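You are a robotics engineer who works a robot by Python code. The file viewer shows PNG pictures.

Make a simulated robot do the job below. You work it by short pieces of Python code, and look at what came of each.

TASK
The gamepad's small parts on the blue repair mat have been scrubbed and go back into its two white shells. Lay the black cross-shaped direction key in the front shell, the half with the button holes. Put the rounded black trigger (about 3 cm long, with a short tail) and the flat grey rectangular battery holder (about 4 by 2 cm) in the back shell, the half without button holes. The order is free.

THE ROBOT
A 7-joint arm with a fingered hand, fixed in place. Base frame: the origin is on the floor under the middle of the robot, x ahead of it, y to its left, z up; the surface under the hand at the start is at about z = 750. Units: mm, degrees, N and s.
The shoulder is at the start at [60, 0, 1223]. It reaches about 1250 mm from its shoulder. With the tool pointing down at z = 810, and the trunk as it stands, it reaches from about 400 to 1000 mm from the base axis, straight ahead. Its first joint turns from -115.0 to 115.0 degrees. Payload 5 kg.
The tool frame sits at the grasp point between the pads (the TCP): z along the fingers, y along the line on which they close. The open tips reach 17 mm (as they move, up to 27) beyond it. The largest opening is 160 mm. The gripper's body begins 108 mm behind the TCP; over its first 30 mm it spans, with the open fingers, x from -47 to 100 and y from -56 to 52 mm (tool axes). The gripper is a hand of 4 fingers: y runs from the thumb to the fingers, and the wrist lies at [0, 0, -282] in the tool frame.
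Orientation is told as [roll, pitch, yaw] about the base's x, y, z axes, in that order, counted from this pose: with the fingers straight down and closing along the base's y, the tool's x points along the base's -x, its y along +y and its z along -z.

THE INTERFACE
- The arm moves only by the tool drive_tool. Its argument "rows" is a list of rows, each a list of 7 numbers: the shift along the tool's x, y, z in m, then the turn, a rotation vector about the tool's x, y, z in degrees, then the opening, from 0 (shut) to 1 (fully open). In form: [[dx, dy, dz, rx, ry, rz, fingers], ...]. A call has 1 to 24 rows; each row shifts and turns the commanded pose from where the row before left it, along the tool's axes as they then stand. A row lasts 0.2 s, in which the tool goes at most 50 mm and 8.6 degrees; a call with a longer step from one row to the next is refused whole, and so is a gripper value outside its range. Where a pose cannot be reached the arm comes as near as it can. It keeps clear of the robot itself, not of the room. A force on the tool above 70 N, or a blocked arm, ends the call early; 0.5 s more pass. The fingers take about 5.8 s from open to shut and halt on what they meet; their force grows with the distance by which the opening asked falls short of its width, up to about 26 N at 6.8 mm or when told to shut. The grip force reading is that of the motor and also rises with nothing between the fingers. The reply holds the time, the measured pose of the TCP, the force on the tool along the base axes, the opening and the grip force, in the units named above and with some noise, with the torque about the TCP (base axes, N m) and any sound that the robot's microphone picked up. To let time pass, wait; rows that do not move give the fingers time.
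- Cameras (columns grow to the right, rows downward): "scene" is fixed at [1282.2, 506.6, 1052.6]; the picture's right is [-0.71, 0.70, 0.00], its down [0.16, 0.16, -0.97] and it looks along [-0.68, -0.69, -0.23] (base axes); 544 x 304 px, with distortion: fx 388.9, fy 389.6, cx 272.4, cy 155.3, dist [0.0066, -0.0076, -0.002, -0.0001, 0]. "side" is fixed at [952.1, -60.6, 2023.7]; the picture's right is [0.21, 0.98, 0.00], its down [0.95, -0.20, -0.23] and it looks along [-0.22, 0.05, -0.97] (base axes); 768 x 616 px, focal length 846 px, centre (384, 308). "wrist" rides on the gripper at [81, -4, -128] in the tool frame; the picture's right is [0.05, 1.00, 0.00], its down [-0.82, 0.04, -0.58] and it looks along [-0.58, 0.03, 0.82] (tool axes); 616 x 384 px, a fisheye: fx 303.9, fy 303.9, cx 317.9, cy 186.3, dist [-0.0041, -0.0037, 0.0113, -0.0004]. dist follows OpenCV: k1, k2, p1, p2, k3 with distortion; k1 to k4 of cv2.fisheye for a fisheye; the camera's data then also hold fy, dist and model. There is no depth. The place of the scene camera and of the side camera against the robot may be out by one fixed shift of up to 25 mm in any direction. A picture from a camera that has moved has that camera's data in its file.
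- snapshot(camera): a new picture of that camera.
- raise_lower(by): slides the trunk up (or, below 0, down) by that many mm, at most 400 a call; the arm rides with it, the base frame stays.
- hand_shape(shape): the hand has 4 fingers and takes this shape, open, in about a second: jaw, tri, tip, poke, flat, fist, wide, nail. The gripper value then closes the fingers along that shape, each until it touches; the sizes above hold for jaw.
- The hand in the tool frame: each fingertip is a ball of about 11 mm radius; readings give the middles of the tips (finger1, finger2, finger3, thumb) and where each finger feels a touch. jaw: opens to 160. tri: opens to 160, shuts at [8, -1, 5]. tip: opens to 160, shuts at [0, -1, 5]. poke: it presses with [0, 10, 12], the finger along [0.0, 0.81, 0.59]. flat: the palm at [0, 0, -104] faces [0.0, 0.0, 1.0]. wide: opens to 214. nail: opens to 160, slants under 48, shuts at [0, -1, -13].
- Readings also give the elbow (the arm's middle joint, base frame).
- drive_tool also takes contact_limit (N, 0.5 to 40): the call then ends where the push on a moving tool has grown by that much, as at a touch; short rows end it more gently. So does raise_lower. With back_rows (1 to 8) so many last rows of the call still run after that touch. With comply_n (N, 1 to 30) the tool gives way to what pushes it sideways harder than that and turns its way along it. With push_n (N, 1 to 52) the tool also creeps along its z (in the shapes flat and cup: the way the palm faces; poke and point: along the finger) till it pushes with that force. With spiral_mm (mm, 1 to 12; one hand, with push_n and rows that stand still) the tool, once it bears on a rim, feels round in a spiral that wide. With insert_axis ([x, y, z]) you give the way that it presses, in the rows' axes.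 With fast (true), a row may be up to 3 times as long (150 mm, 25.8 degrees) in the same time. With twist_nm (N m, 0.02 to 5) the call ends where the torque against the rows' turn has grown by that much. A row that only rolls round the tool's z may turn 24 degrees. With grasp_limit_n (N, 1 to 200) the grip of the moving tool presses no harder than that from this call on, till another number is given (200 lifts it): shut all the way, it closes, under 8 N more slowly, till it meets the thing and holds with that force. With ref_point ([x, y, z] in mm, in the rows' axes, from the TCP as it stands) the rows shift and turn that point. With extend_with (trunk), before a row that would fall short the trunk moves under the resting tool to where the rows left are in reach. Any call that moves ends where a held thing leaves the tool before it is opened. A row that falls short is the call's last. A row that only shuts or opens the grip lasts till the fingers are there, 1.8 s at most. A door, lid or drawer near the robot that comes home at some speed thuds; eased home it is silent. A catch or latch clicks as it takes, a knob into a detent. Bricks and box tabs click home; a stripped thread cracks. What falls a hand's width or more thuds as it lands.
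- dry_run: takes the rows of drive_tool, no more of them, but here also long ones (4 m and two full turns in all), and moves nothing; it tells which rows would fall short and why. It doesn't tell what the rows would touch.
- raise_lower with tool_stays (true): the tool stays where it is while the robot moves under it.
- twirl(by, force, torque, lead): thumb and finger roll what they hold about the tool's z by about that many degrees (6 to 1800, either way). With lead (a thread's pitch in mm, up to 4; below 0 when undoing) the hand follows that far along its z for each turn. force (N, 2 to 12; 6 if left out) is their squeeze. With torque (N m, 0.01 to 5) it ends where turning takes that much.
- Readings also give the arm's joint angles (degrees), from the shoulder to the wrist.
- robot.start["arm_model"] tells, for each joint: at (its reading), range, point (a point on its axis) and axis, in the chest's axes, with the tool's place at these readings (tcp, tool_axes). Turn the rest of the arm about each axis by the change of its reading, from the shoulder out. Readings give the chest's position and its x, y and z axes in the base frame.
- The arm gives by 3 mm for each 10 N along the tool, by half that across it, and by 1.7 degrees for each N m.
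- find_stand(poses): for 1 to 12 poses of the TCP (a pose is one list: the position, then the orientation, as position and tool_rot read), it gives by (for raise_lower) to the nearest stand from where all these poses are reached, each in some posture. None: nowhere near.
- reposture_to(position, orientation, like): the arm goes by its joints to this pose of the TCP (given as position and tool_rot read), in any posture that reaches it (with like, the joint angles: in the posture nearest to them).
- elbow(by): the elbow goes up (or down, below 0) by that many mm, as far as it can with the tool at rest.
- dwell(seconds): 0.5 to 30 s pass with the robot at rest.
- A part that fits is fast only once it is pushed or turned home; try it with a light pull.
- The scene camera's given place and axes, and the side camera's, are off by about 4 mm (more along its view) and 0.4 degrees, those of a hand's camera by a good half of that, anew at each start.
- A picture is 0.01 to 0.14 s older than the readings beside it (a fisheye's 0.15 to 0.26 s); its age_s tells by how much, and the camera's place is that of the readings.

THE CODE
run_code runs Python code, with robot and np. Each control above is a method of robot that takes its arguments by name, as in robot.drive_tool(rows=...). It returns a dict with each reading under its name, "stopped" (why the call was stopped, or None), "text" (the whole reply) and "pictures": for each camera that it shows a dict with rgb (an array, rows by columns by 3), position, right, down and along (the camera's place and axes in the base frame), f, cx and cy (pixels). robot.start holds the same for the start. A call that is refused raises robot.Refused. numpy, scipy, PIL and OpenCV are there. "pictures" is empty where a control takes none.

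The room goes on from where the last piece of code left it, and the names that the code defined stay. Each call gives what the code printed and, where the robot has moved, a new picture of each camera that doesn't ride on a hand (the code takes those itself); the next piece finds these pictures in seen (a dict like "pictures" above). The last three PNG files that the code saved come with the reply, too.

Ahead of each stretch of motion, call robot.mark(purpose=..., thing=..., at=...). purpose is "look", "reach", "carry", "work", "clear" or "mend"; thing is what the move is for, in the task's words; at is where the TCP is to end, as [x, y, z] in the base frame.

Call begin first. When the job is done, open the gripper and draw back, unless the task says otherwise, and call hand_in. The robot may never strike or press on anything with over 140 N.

Request:
begin()

```text
The code runs in /workdir/runs/start0.
time_s: 0.0
position: [703.8, -217.4, 1060.6]
tool_rot: [0.0, -0.1, -0.1]
ft_force: [0.2, -0.1, -0.5]
ft_torque: [0.01, 0.01, -0.01]
opening: 159.9
grip_force: 0.0
shape: jaw
fingertips: [[29.9, 90.2, 7.3], [-0.5, 90.2, 7.0], [-29.9, 90.2, 7.3], [0.0, -91.7, 4.5]]
joint angles: [22.5, 33.1, 5.2, 99.0, -3.8, 48.1, -105.6]
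elbow: [348.6, -116.4, 1618.9]
trunk travel left (down, up): [-578.0, 412.0]
chest position: [-0.1, 0.9, 1222.9]
chest axes: [[1.0, 0.0002, -0.0001], [-0.0002, 1.0, 0.0], [0.0001, 0.0, 1.0]]
at 0 s; pictures: scene, side
```

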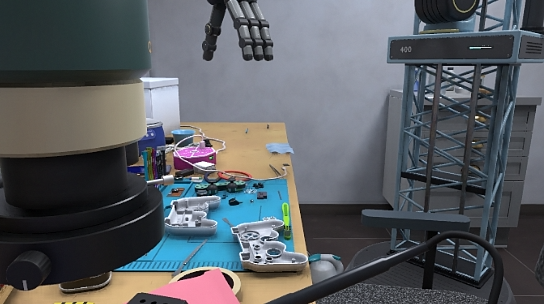

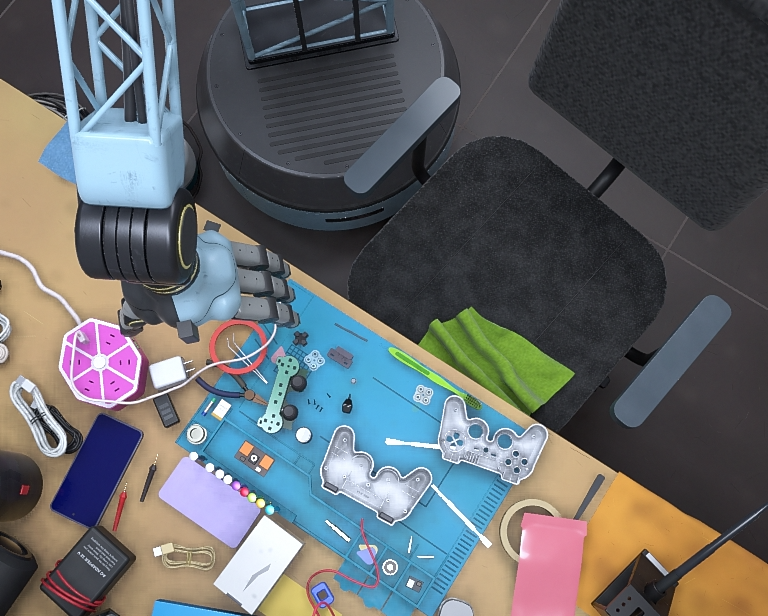

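```python
from PIL import Image
import cv2
print(robot.start.keys())
P=robot.start['pictures']
for k,v in P.items():
    print(k,{a:b for a,b in v.items() if a!='rgb'})
def crop(rgb,box,s,name):
    im=Image.fromarray(rgb).crop(box); im=im.resize((int(im.width*s),int(im.height*s)),Image.BICUBIC); im.save(name)
crop(P['side']['rgb'],(250,300,410,460),6,'a.png')
crop(P['side']['rgb'],(300,370,570,550),4,'b.png')
w=robot.snapshot(camera='wrist')
print(w.keys())
W=w['pictures']['wrist']
print({a:b for a,b in W.items() if a!='rgb'})
crop(W['rgb'],(0,0,616,384),2,'c.png')
print(robot.start['arm_model'])
```

```text
dict_keys(['stopped', 'text', 'time_s', 'position', 'tool_rot', 'ft_force', 'ft_torque', 'opening', 'grip_force', 'shape', 'fingertips', 'joint angles', 'elbow', 'trunk travel left (down, up)', 'chest position', 'chest axes', 'pictures', 'arm_model'])
scene {'position': array([1282.2,  506.6, 1052.6]), 'right': array([-0.7104,  0.7037,  0.    ]), 'down': array([ 0.1618,  0.1633, -0.9732]), 'along': array([-0.6849, -0.6914, -0.2299]), 'f': 388.9, 'cx': 272.4, 'cy': 155.3, 'fy': 389.6, 'dist': array([ 0.0066, -0.0076, -0.002 , -0.0001,  0.    ]), 'model': 'radial', 'age_s': 0.052}
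wrist {'position': array([ 621.1, -221.7, 1191.2]), 'right': array([-0.0514,  0.9986,  0.0015]), 'down': array([0.8155, 0.0411, 0.5773]), 'along': array([ 0.5764,  0.0309, -0.8166]), 'f': 303.9, 'cx': 317.9, 'cy': 186.3, 'fy': 303.9, 'dist': array([-0.0041, -0.0037,  0.0113, -0.0004]), 'model': 'fisheye', 'age_s': 0.219}
side {'position': array([ 952.1,  -60.6, 2023.7]), 'right': array([0.2057, 0.9786, 0.    ]), 'down': array([ 0.9533, -0.2004, -0.2262]), 'along': array([-0.2214,  0.0465, -0.9741]), 'f': 846.2, 'cx': 384.0, 'cy': 308.0, 'age_s': 0.051}
dict_keys(['stopped', 'text', 'taken', 'pictures'])
{'position': array([ 621.1, -221.7, 1191.2]), 'right': array([-0.0514,  0.9986,  0.0015]), 'down': array([0.8155, 0.0411, 0.5773]), 'along': array([ 0.5764,  0.0309, -0.8166]), 'f': 303.9, 'cx': 317.9, 'cy': 186.3, 'fy': 303.9, 'dist': array([-0.0041, -0.0037,  0.0113, -0.0004]), 'model': 'fisheye', 'age_s': 0.219}
{'at': [22.54, 33.06, 5.21, 99.01, -3.83, 48.1, -105.62], 'range': [[-112.0, 112.0], [-18.0, 155.0], [-147.0, 147.0], [2.0, 147.0], [-164.0, 164.0], [-115.0, 115.0], [-172.0, 172.0]], 'point': [[59.9, 0.0, -99.9], [59.9, 0.0, 0.1], [135.3, -31.3, 125.6], [346.2, -114.6, 395.0], [478.8, -154.6, 328.6], [703.5, -217.4, 119.4], [703.5, -217.4, 49.4]], 'axis': [[0.0001, 0.0, -1.0], [0.3834, 0.9236, 0.0], [0.5038, -0.2091, 0.8381], [0.3114, 0.949, 0.0496], [0.7169, -0.2004, -0.6678], [0.2691, 0.9631, -0.0001], [0.0002, -0.0001, -1.0]], 'slides': [False, False, False, False, False, False, False], 'tcp': [703.5, -217.4, -162.3], 'tool_axes': [[-1.0, -0.0002, -0.0002], [-0.0002, 1.0, -0.0001], [0.0002, -0.0001, -1.0]]}
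at 0 s; pictures: a.png, b.png, c.png
```

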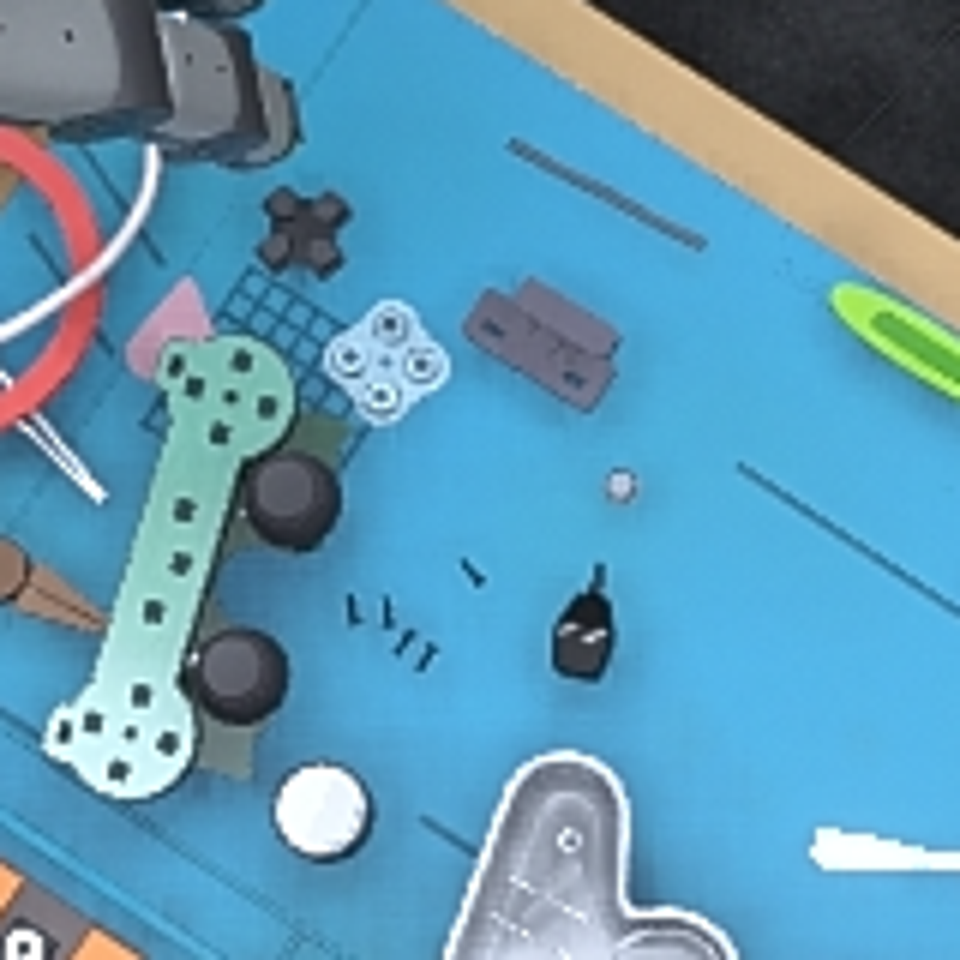

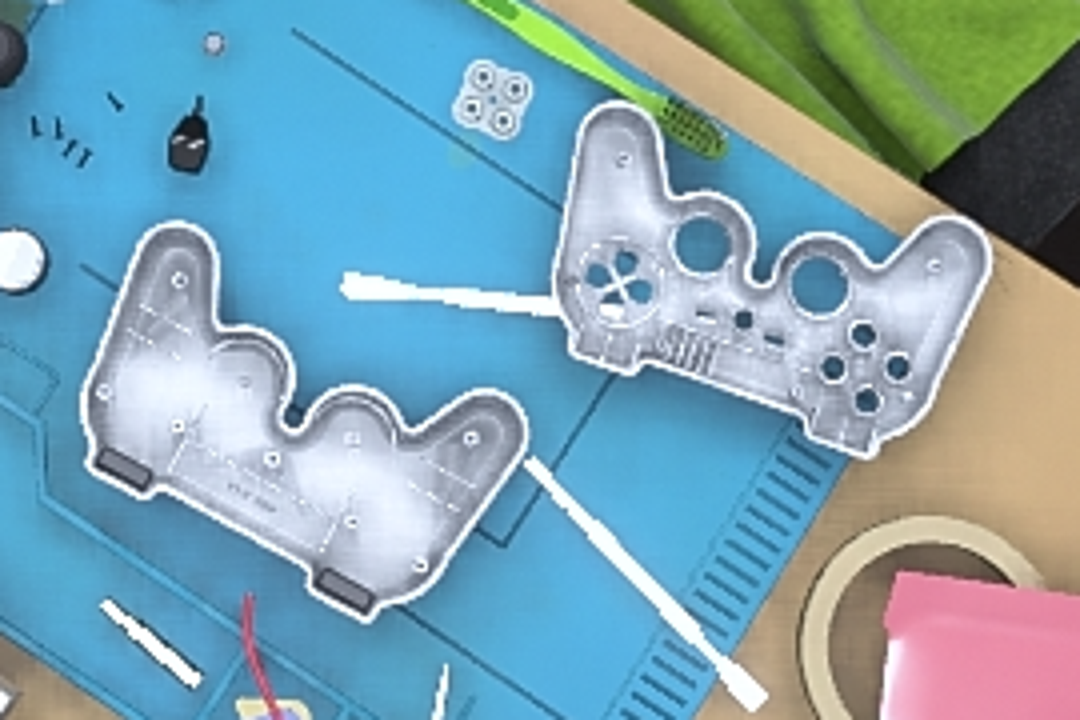

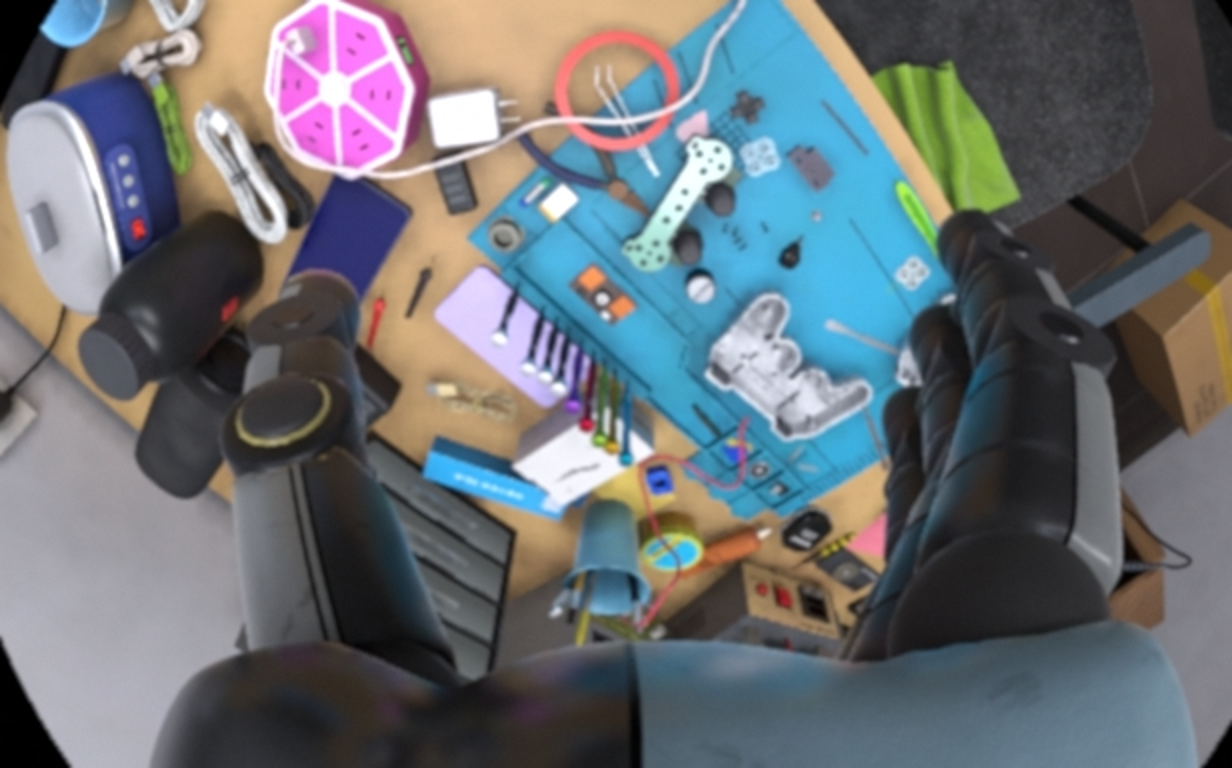

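```python
from scipy.spatial.transform import Rotation as Rot
def snap(cam,n=1):
    acc=[];c=None
    for i in range(n):
        c=robot.snapshot(camera=cam)['pictures'][cam]; acc.append(c['rgb'].astype(float))
    c=dict(c); c['rgb']=np.clip(np.mean(acc,0)+.5,0,255).astype(np.uint8); return c
def K(c): return np.array([[c['f'],0,c['cx']],[0,c.get('fy',c['f']),c['cy']],[0,0,1.]])
def ray(c,u,v):
    p=np.array([[[u,v]]],float)
    if c.get('model')=='fisheye': x,y=cv2.fisheye.undistortPoints(p,K(c),np.array(c['dist'],float))[0,0]
    elif c.get('model')=='radial': x,y=cv2.undistortPoints(p,K(c),np.array(c['dist'],float))[0,0]
    else: x,y=(u-c['cx'])/c['f'],(v-c['cy'])/c['f']
    d=x*np.array(c['right'])+y*np.array(c['down'])+np.array(c['along']); return np.array(c['position'],float),d/np.linalg.norm(d)
def onz(c,u,v,z):
    o,d=ray(c,u,v); return o+d*(z-o[2])/d[2]
def proj(c,X):
    X=np.atleast_2d(np.array(X,float))-np.array(c['position']); Q=np.stack([X@np.array(c['right']),X@np.array(c['down']),X@np.array(c['along'])],1)
    if c.get('model')=='fisheye': return cv2.fisheye.projectPoints(Q[None],np.zeros(3),np.zeros(3),K(c),np.array(c['dist'],float))[0][0]
    if c.get('model')=='radial': return cv2.projectPoints(Q,np.zeros(3),np.zeros(3),K(c),np.array(c['dist'],float))[0][:,0]
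    return np.stack([Q[:,0]/Q[:,2]*c['f']+c['cx'],Q[:,1]/Q[:,2]*c['f']+c['cy']],1)
def tri(*obs):
    A=np.zeros((3,3));b=np.zeros(3);rs=[]
    for c,u,v in obs:
        o,d=ray(c,u,v);M=np.eye(3)-np.outer(d,d);A+=M;b+=M@o;rs.append((o,M))
    X=np.linalg.solve(A,b); return X.round(1),[round(float(np.linalg.norm(M@(X-o))),1) for o,M in rs]
S0=snap('side',8);C0=snap('scene',8);W0=snap('wrist',8)
crop(C0['rgb'],(150,160,320,280),7,'a.png')
crop(S0['rgb'],(280,320,380,420),10,'b.png')
crop(W0['rgb'],(330,30,450,150),8,'c.png')
for n,s,w in [('key',(300.7,338.3),(374,53.5)),('holder',(340.5,357.5),(405.5,83)),('trig',(347.2,405.5),(395,128)),('btn',(353.4,380.8),(408.5,108))]:
    print(n,onz(S0,*s,755).round(1),onz(W0,*w,755).round(1),tri((S0,*s),(W0,*w)))
```

```text
key [ 684.1 -134.2  755. ] [ 693.1 -137.2  755. ] (array([ 688.9, -136.6,  768.1]), [3.7, 3.7])
holder [725.7 -80.6 755. ] [732.9 -83.7 755. ] (array([729.1, -83.1, 762.1]), [3.4, 3.4])
trig [799.2 -84.9 755. ] [808.9 -88.1 755. ] (array([802.5, -88. , 765.6]), [3.8, 3.8])
btn [764.6 -68.4 755. ] [772.7 -72.  755. ] (array([768. , -71.4, 762.8]), [3.8, 3.8])
at 0 s; pictures: a.png, b.png, c.png
```

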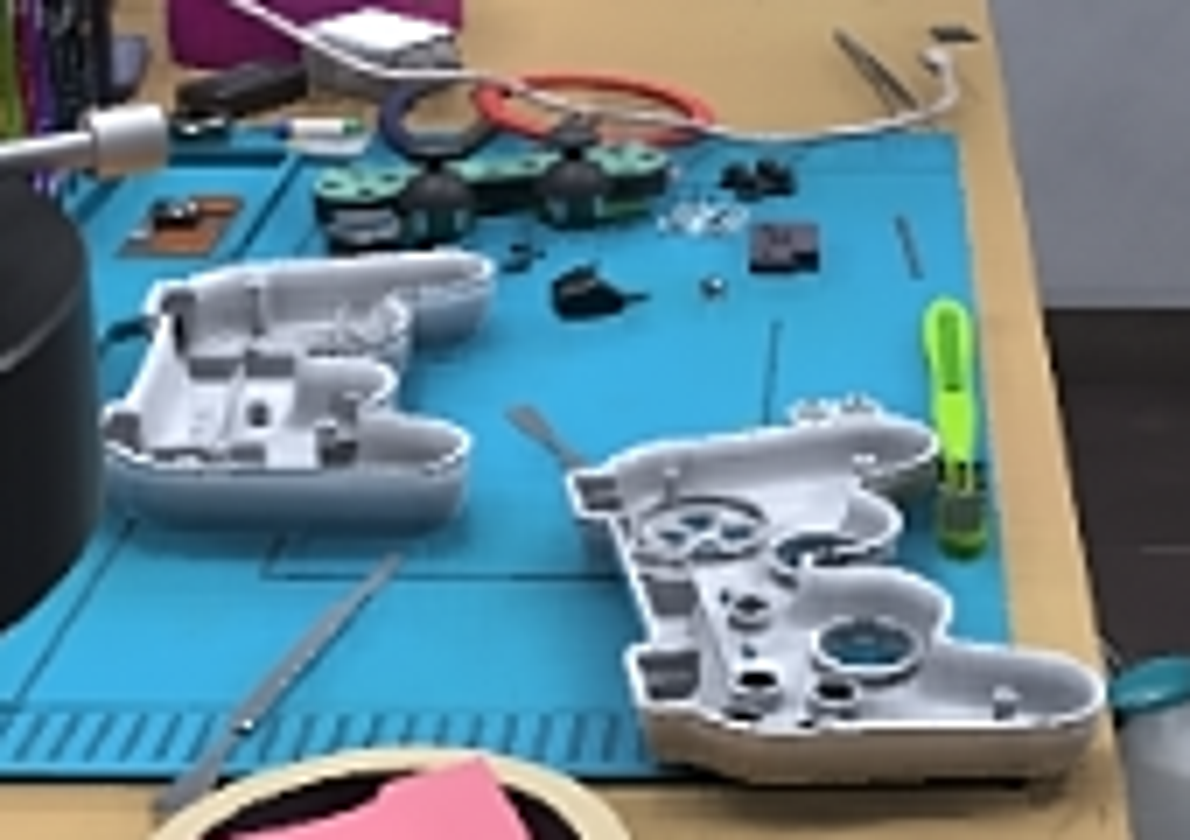

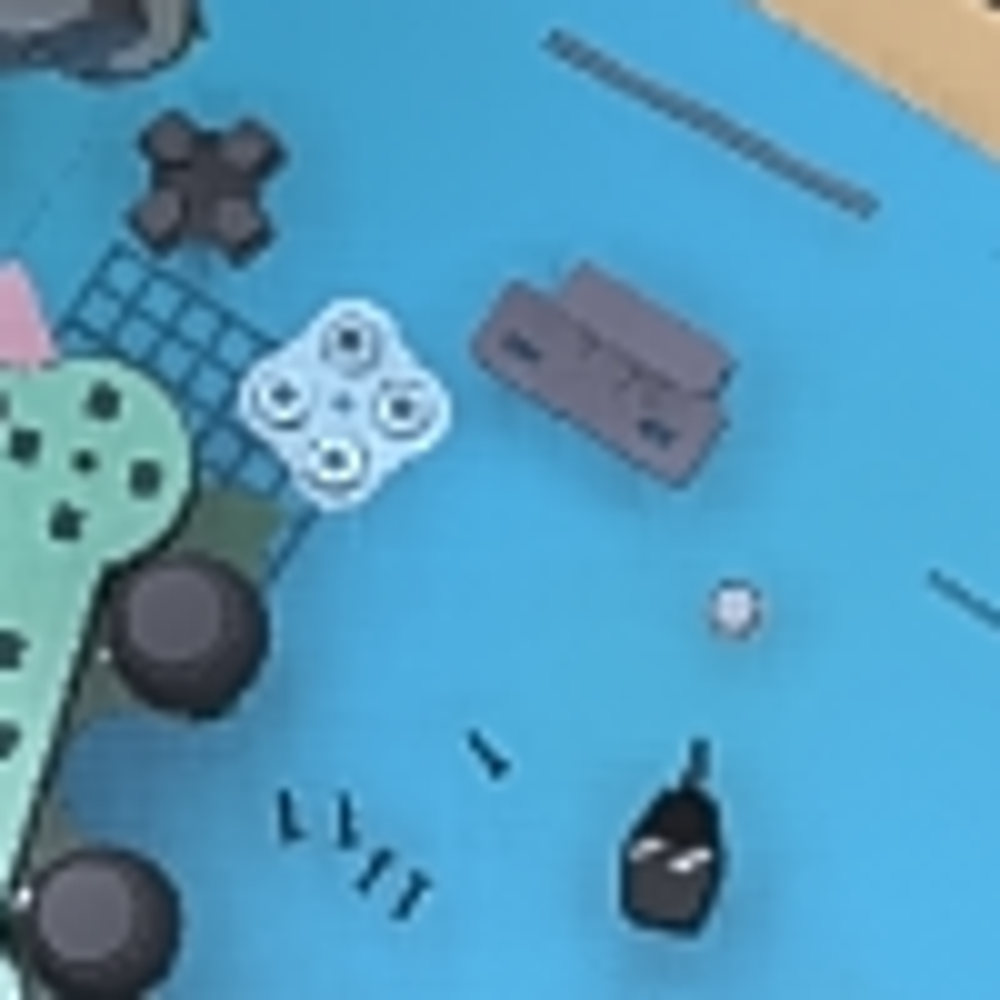

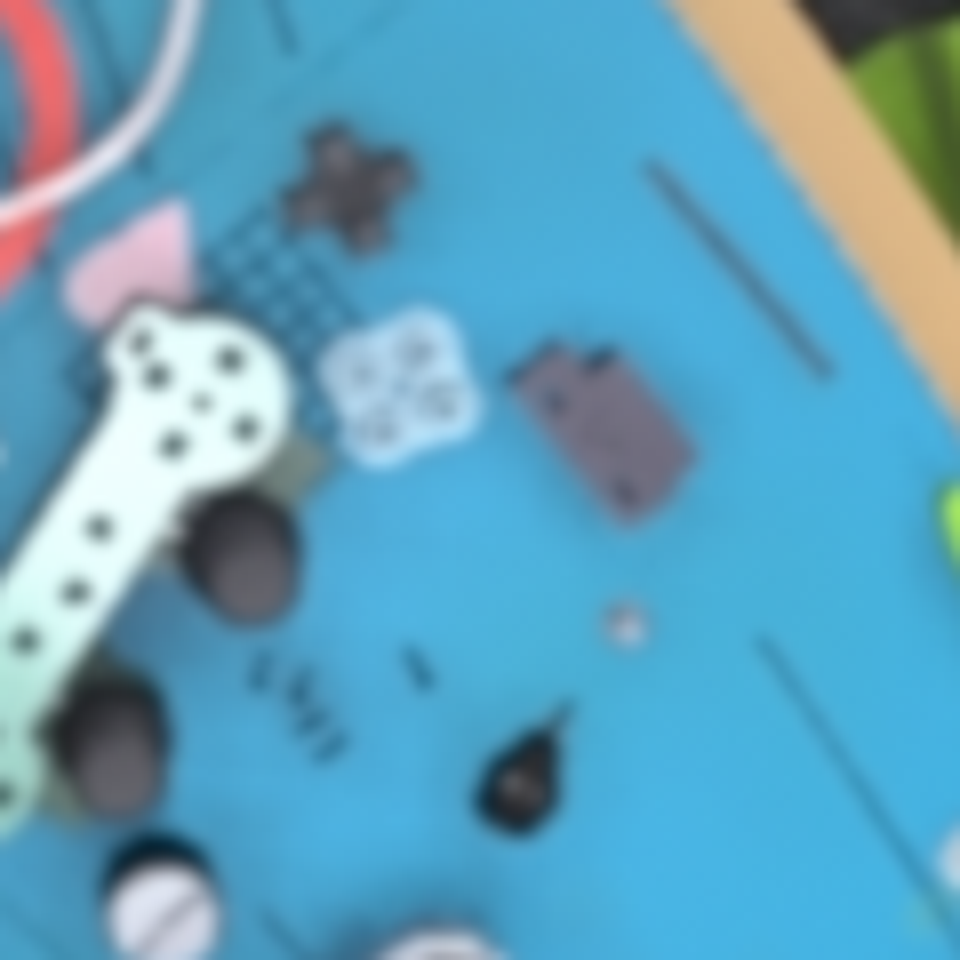

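```python
from PIL import ImageDraw
def ortho(c,x0,x1,y0,y1,z,s,name=None,grid=20,marks=()):
    # picture: right = +y, down = +x
    ys=y0+(np.arange(int((y1-y0)*s))+.5)/s; xs=x0+(np.arange(int((x1-x0)*s))+.5)/s
    Y,X=np.meshgrid(ys,xs); pts=np.stack([X.ravel(),Y.ravel(),np.full(X.size,z)],1)
    uv=proj(c,pts).reshape(X.shape+(2,)).astype(np.float32)
    im=Image.fromarray(cv2.remap(c['rgb'],uv[...,0],uv[...,1],cv2.INTER_CUBIC))
    d=ImageDraw.Draw(im,'RGBA')
    if grid:
        for x in range(int(np.ceil(x0/grid)*grid),int(x1),grid):
            d.line([(0,(x-x0)*s),(im.width,(x-x0)*s)],fill=(255,255,0,70)); d.text((2,(x-x0)*s),str(x),fill=(255,255,0,255))
        for y in range(int(np.ceil(y0/grid)*grid),int(y1),grid):
            d.line([((y-y0)*s,0),((y-y0)*s,im.height)],fill=(255,255,0,70)); d.text(((y-y0)*s+2,2),str(y),fill=(255,255,0,255))
    for m in marks:
        x,y,r=m; d.ellipse([(y-r-y0)*s,(x-r-x0)*s,(y+r-y0)*s,(x+r-x0)*s],outline=(255,0,0,255))
    if name: im.save(name)
    return im
ortho(S0,620,1020,-240,200,753,2.5,'a.png')
ortho(W0,620,1020,-240,200,753,2.5,'b.png')
ortho(C0,620,1020,-240,200,753,2.5,'c.png')
```

```text
at 0 s; pictures: a.png, b.png, c.png
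```

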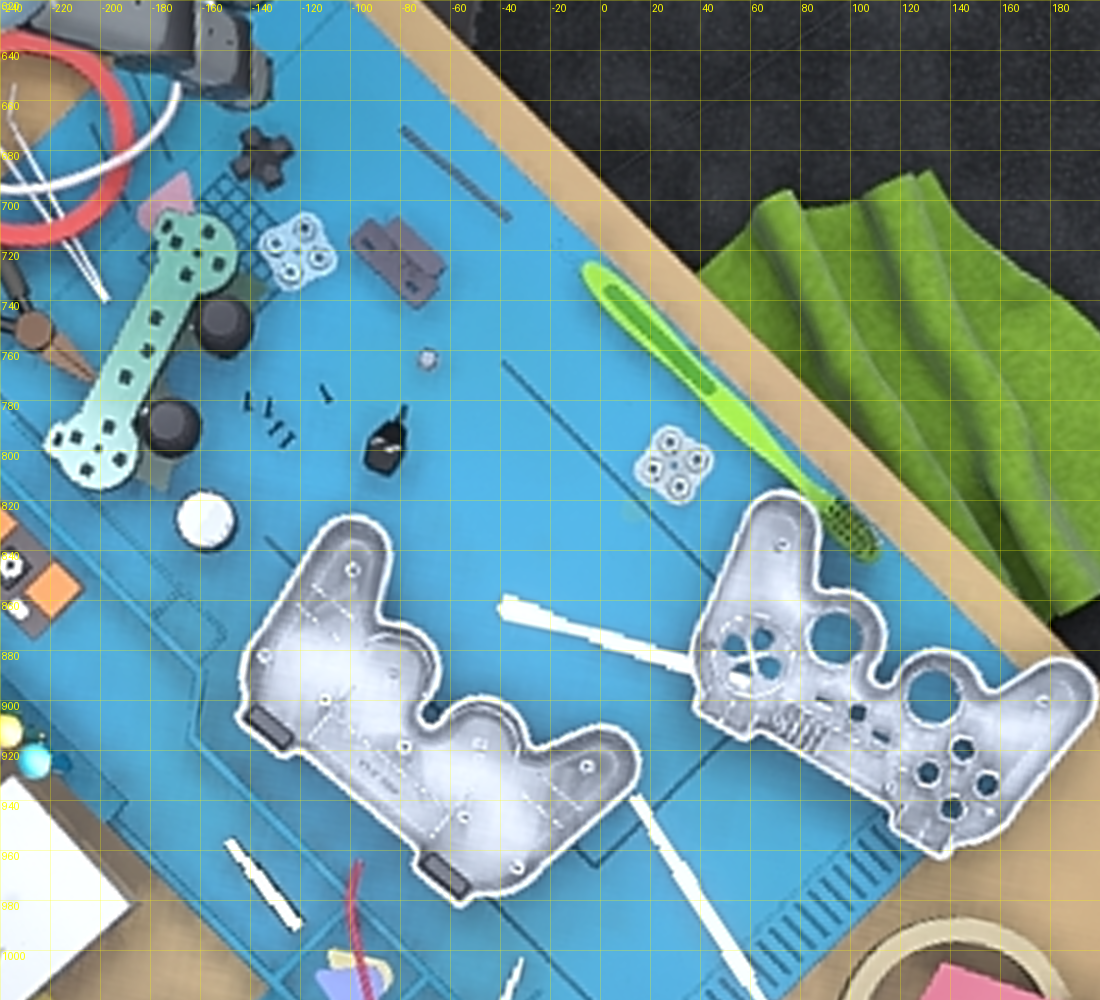

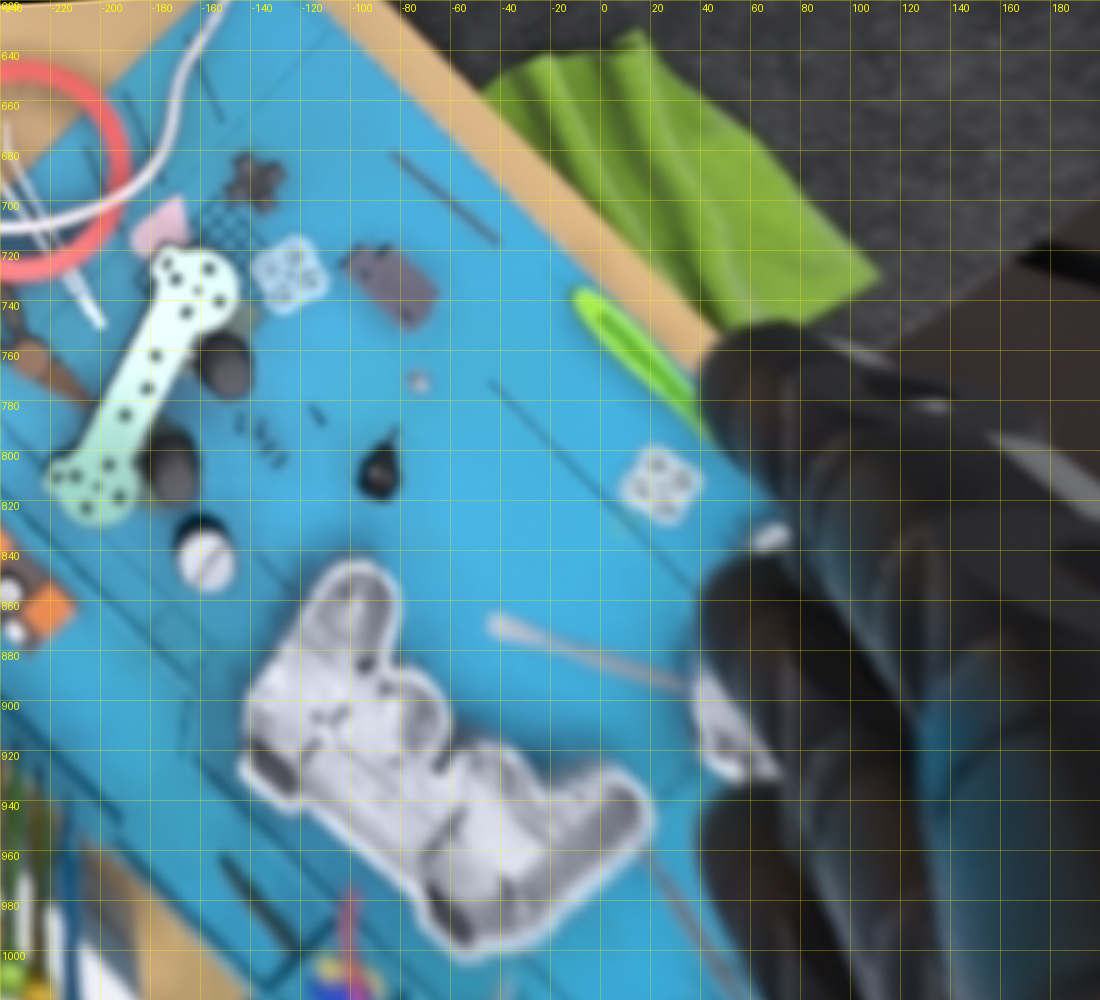

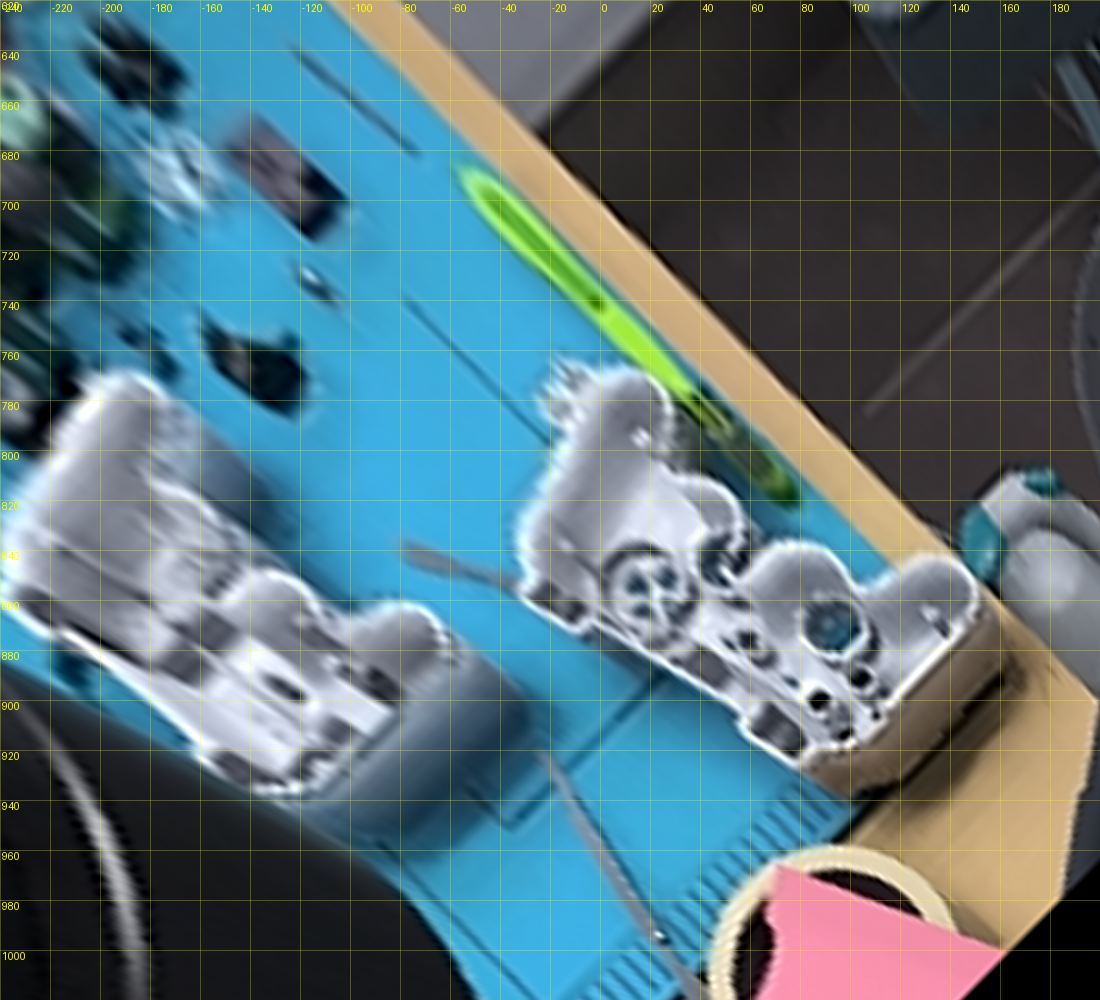

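```python
from scipy.optimize import least_squares
def o2p(c,px,py,x0=620,y0=-240,s=2.5,z=753): return proj(c,[x0+py/s,y0+px/s,z])[0]
F=[ # side, wrist, scene, on mat?
 ((402,129),(392,154),(292,46),0),
 ((511,218),(500,243),(420,157),0),
 ((502,361),(489,381),(403,295),0),
 ((597,866),None,(512,828),0),
 ((501,606),(490,622),(402,550),1),
 ((428,358),(419,383),(313,282),3),
 ((674,465),(661,485),None,2),
 ((298,251),(290,275),(175,168),2),
 ((326,394),(317,414),None,1),
 ((106,299),(102,325),None,1),
 ((229,842),(224,857),None,1),
 ((192,737),(192,757),None,1),
]
def adj(c,p):
    c=dict(c);R=Rot.from_rotvec(np.radians(p[3:6])).as_matrix()
    c['position']=np.array(c['position'])+p[:3]
    for k in('right','down','along'): c[k]=R@np.array(c[k])
    return c
cams=[S0,W0,C0]
obs=[[None if q is None else o2p(c,*q) for c,q in zip(cams,f[:3])] for f in F]
X0=np.array([onz(S0,*o[0],753)[:2]+[9,-4] for o in obs])
def res(p):
    zs=p[18];X=p[19:].reshape(-1,2);r=[]
    cs=[adj(c,p[6*i:6*i+6]) for i,c in enumerate(cams)]
    for o,x,f in zip(obs,X,F):
        for c,q in zip(cs,o):
            if q is not None: r+=list((proj(c,[x[0],x[1],zs+f[3]])[0]-q)/0.5)
    r+=list(p[0:3]/14)+list(p[3:6]/.3)+list(p[6:9]/1.5)+list(p[9:12]/.15)+list(p[12:15]/14)+list(p[15:18]/.3)+[(zs-753)/4]
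    return np.array(r)
sol=least_squares(res,np.r_[np.zeros(18),753,X0.ravel()]);p=sol.x
print(p[:18].reshape(3,6).round(2),p[18],np.sqrt(np.mean(sol.fun**2)))
S1,W1,C1=[adj(c,p[6*i:6*i+6]) for i,c in enumerate(cams)]
PS,PC=p[0:6].copy(),p[12:18].copy()
ortho(S1,660,850,-200,-30,757,6,'a.png',10)
crop(C0['rgb'],(220,175,280,215),18,'b.png')
crop(C0['rgb'],(160,190,230,240),16,'c.png')
```

```text
[[ 5.110e+00 -2.460e+00 -1.747e+01 -1.000e-02 -7.000e-02  2.100e-01]
 [-1.000e-01  1.000e-02  5.600e-01  4.000e-02 -1.000e-02 -4.000e-02]
 [ 3.490e+00  1.610e+00 -1.447e+01  1.800e-01 -1.900e-01 -1.000e-02]] 751.6289939498333 0.42576196031479774
at 0 s; pictures: a.png, b.png, c.png
```

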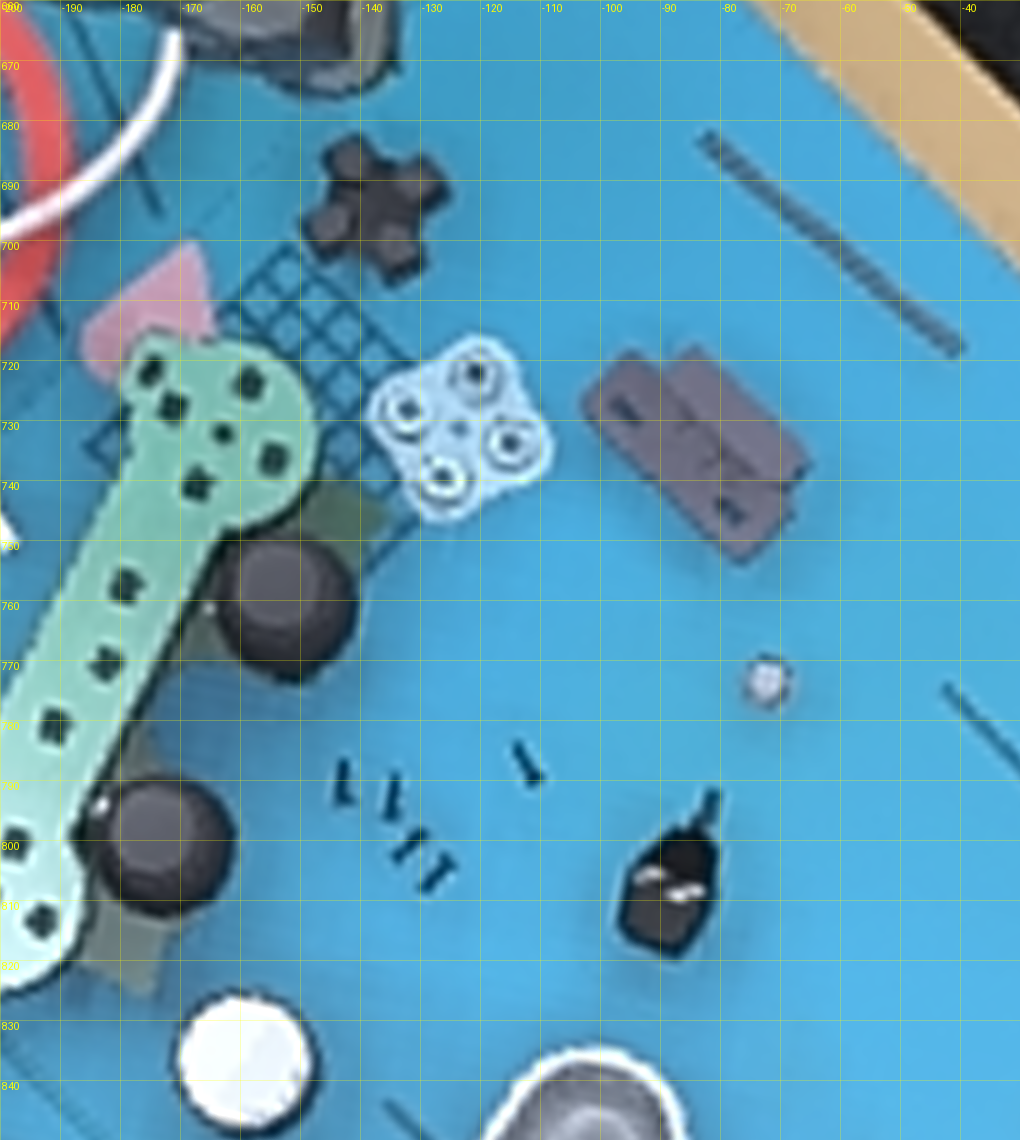

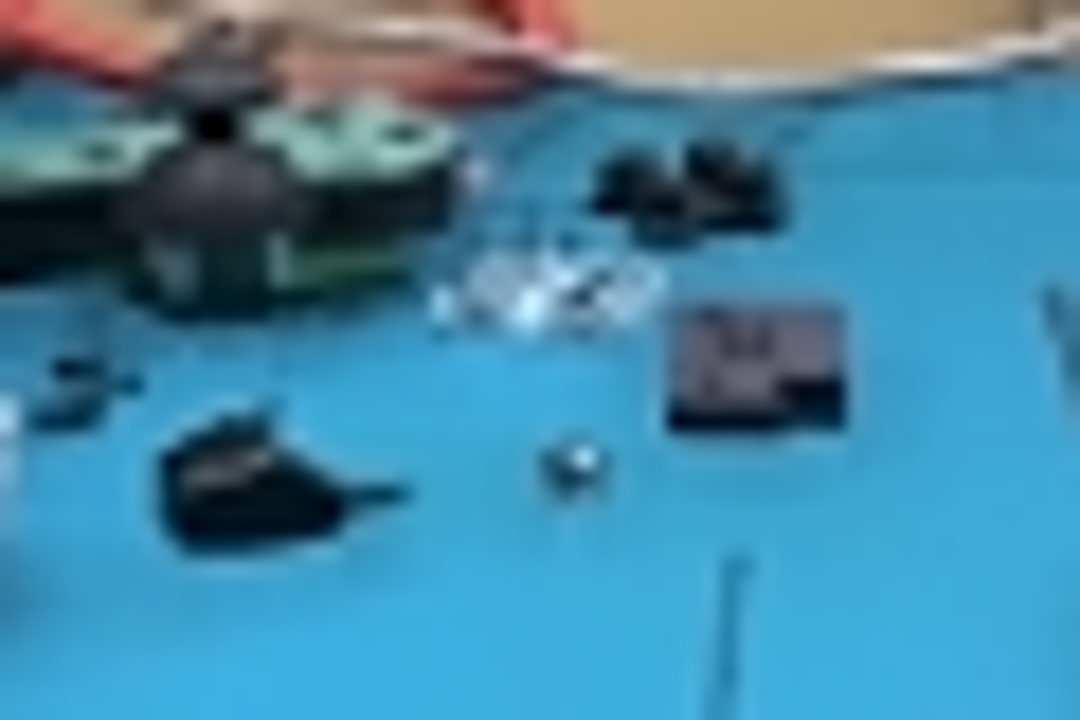

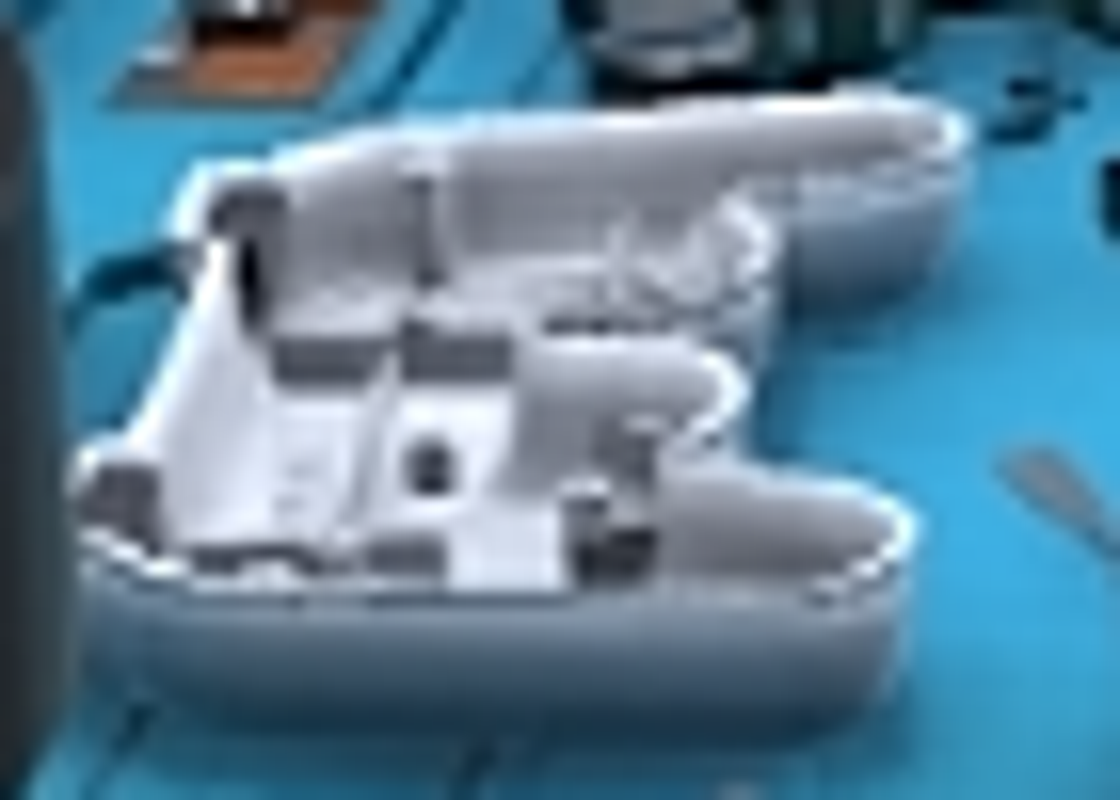

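```python
def enh(c,g=2.2):
    c=dict(c);c['rgb']=(255*(c['rgb']/255.)**g).astype(np.uint8);return c
ortho(enh(S1),825,995,-155,25,760,6,'a.png',10)
ortho(enh(S1),815,980,25,205,760,6,'b.png',10)
crop(C0['rgb'],(225,212,315,280),13,'c.png')
# rim heights: handle tips
for n,s,c in [('back handle R',(300+527/4-.5,370+430/4-.5),(160+915/16-.5,190+525/16-.5)),('back handle L',(300+200/4-.5,370+228/4-.5),(160+965/16-.5,190+128/16-.5)),('front handle R',(300+985/4-.5,370+235/4-.5),(150+1103/7-.5,160+688/7-.5)),('front handle L',(300+640/4-.5,370+108/4-.5),(150+938/7-.5,160+438/7-.5)),
  ('back ctr post',(300+272/4-.5,370+458/4-.5),(160+428/16-.5,190+440/16-.5)),('dpad seat',(300+619/4-.5,370+283/4-.5),(150+705/7-.5,160+528/7-.5)),('trig top',(280+67-.5,320+85.5-.5),(220+240/18-.5,175+440/18-.5))]:
    print(n,tri((S1,*s),(C1,*c)))
```

```text
back handle R (array([931.3,  12.8, 778.4]), [4.4, 4.4])
back handle L (array([841. , -90.1, 773.3]), [0.2, 0.2])
front handle R (array([900.5, 188.6, 769.8]), [0.1, 0.1])
front handle L (array([830.2,  76.1, 768.1]), [0.3, 0.3])
back ctr post (array([925.8, -80.9, 759.1]), [0.2, 0.2])
dpad seat (array([889.8,  55.9, 756.9]), [0.1, 0.1])
trig top (array([808.5, -88.8, 762.4]), [0.5, 0.5])
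at 0 s; pictures: a.png, b.png, c.png
```

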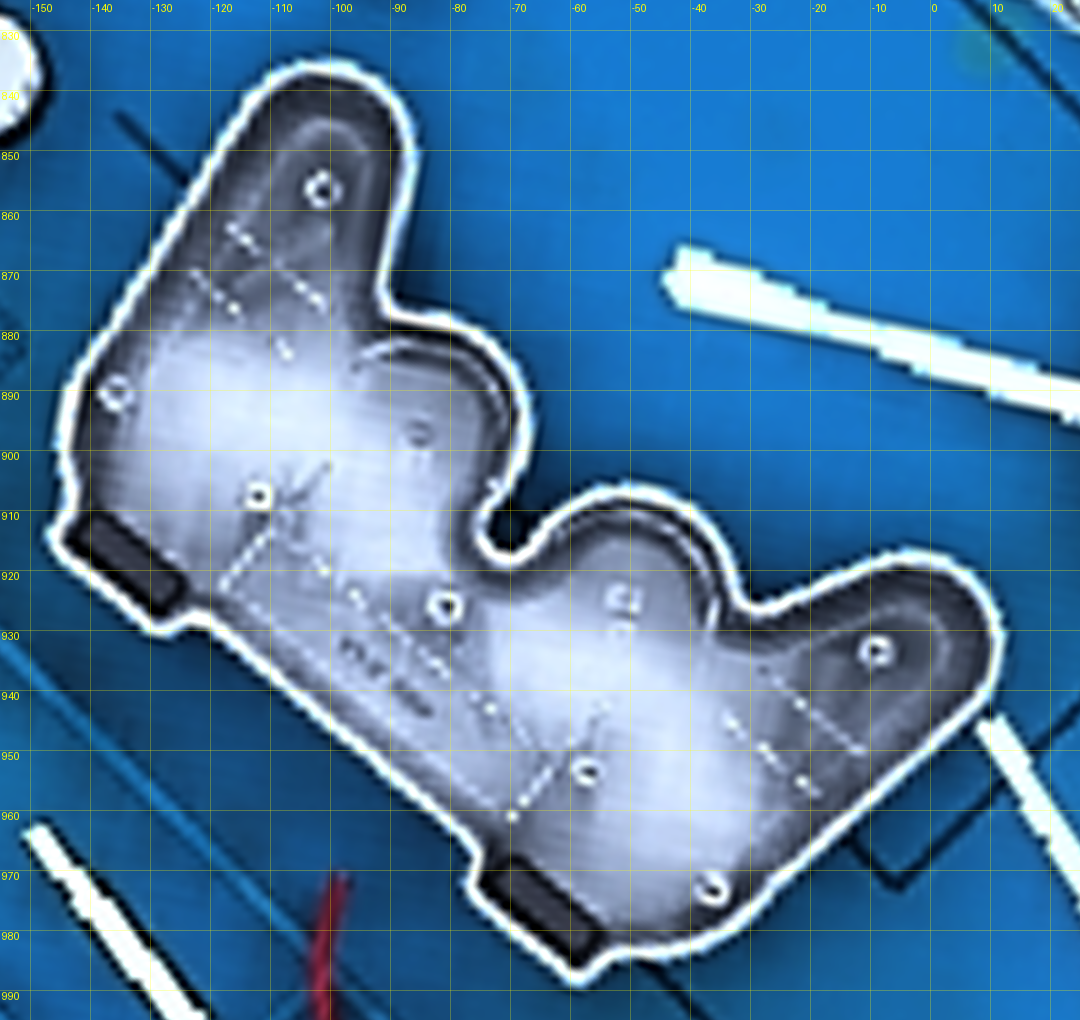

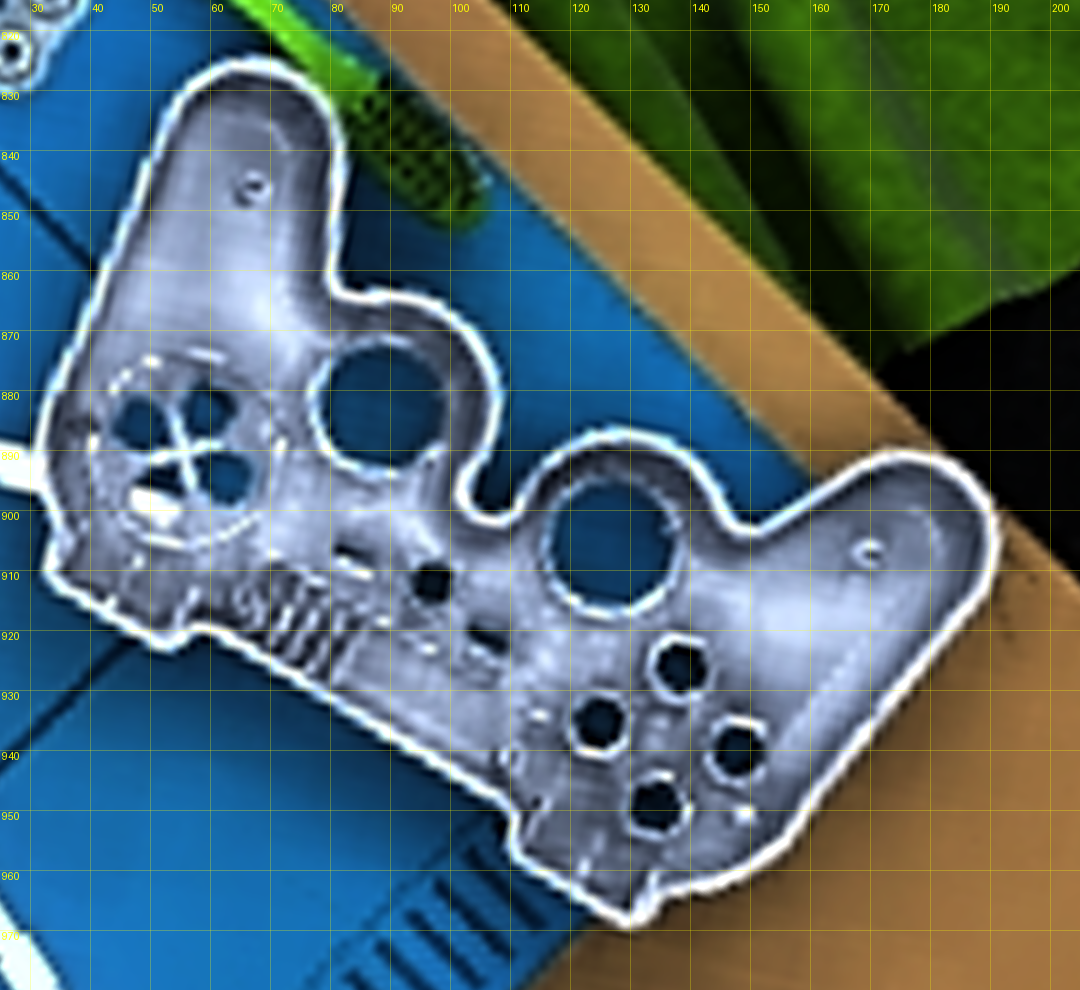

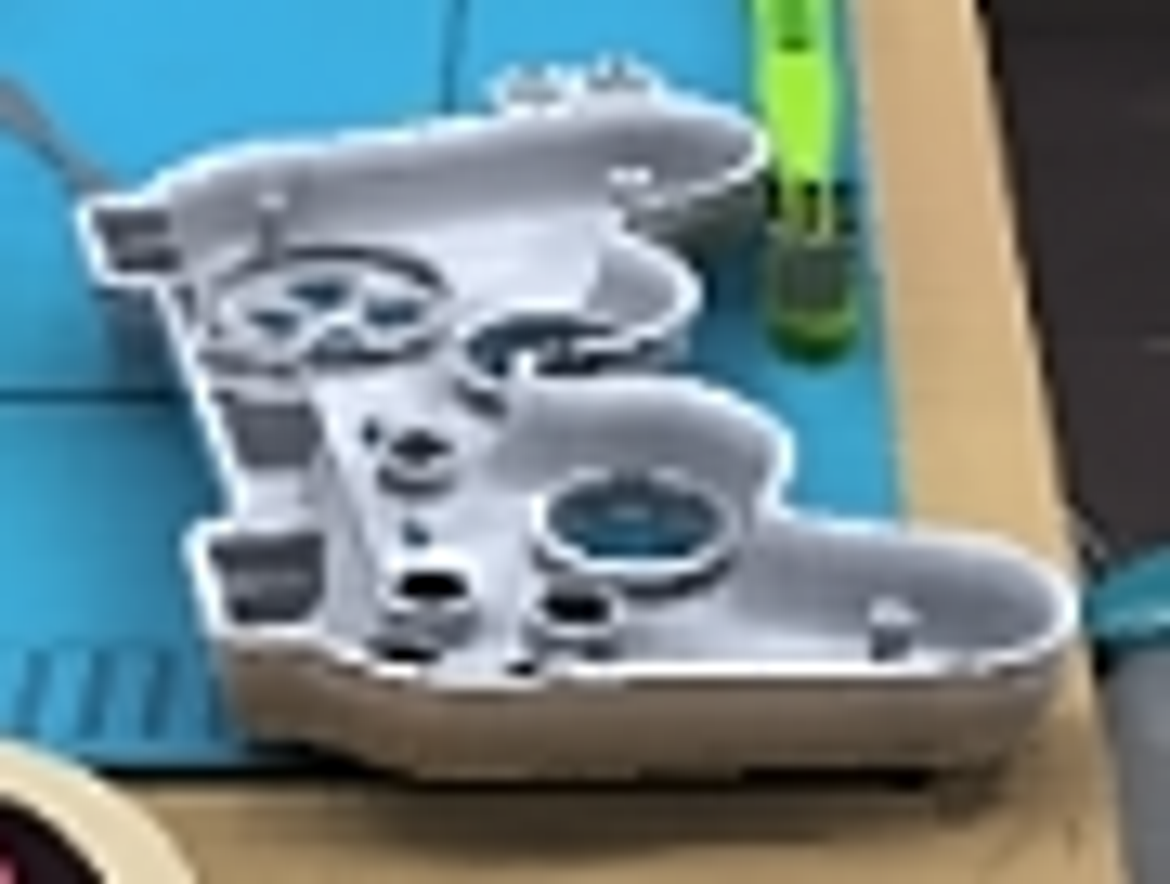

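```python
R0=np.diag([-1.,1,-1])
def Rof(rpy): return Rot.from_euler('xyz',rpy,degrees=True).as_matrix()@R0
def show(r):
    print({k:r.get(k) for k in('stopped','time_s','position','tool_rot','ft_force','ft_torque','opening','grip_force','fingertips','joint angles')})
robot.mark(purpose='reach',thing='black cross-shaped direction key',at=[695,-137.5,765])
last=robot.hand_shape(shape='nail'); print(last['text'])
W=snap('wrist',3);crop(W['rgb'],(0,0,616,384),2,'a.png')
C=snap('scene',3);crop(C['rgb'],(170,0,330,90),6,'b.png')
```

```text
time_s: 0.9
position: [703.7, -217.5, 1060.7]
tool_rot: [0.0, -0.1, -0.1]
ft_force: [-0.5, -0.2, 0.8]
ft_torque: [0.01, 0.01, 0.0]
opening: 159.9
grip_force: 0.1
shape: nail
fingertips: [[30.5, 120.5, -9.9], [-0.5, 90.2, 7.0], [-29.4, 120.0, -10.2], [0.3, -93.1, 4.0]]
joint angles: [22.6, 33.1, 5.2, 99.0, -3.8, 48.1, -105.6]
elbow: [348.6, -116.4, 1618.9]
trunk travel left (down, up): [-578.0, 412.0]
chest position: [-0.1, 0.9, 1222.9]
chest axes: [[1.0, -0.0001, -0.0001], [0.0001, 1.0, 0.0], [0.0001, 0.0, 1.0]]
at 1 s; pictures: scene, side, a.png, b.png
```

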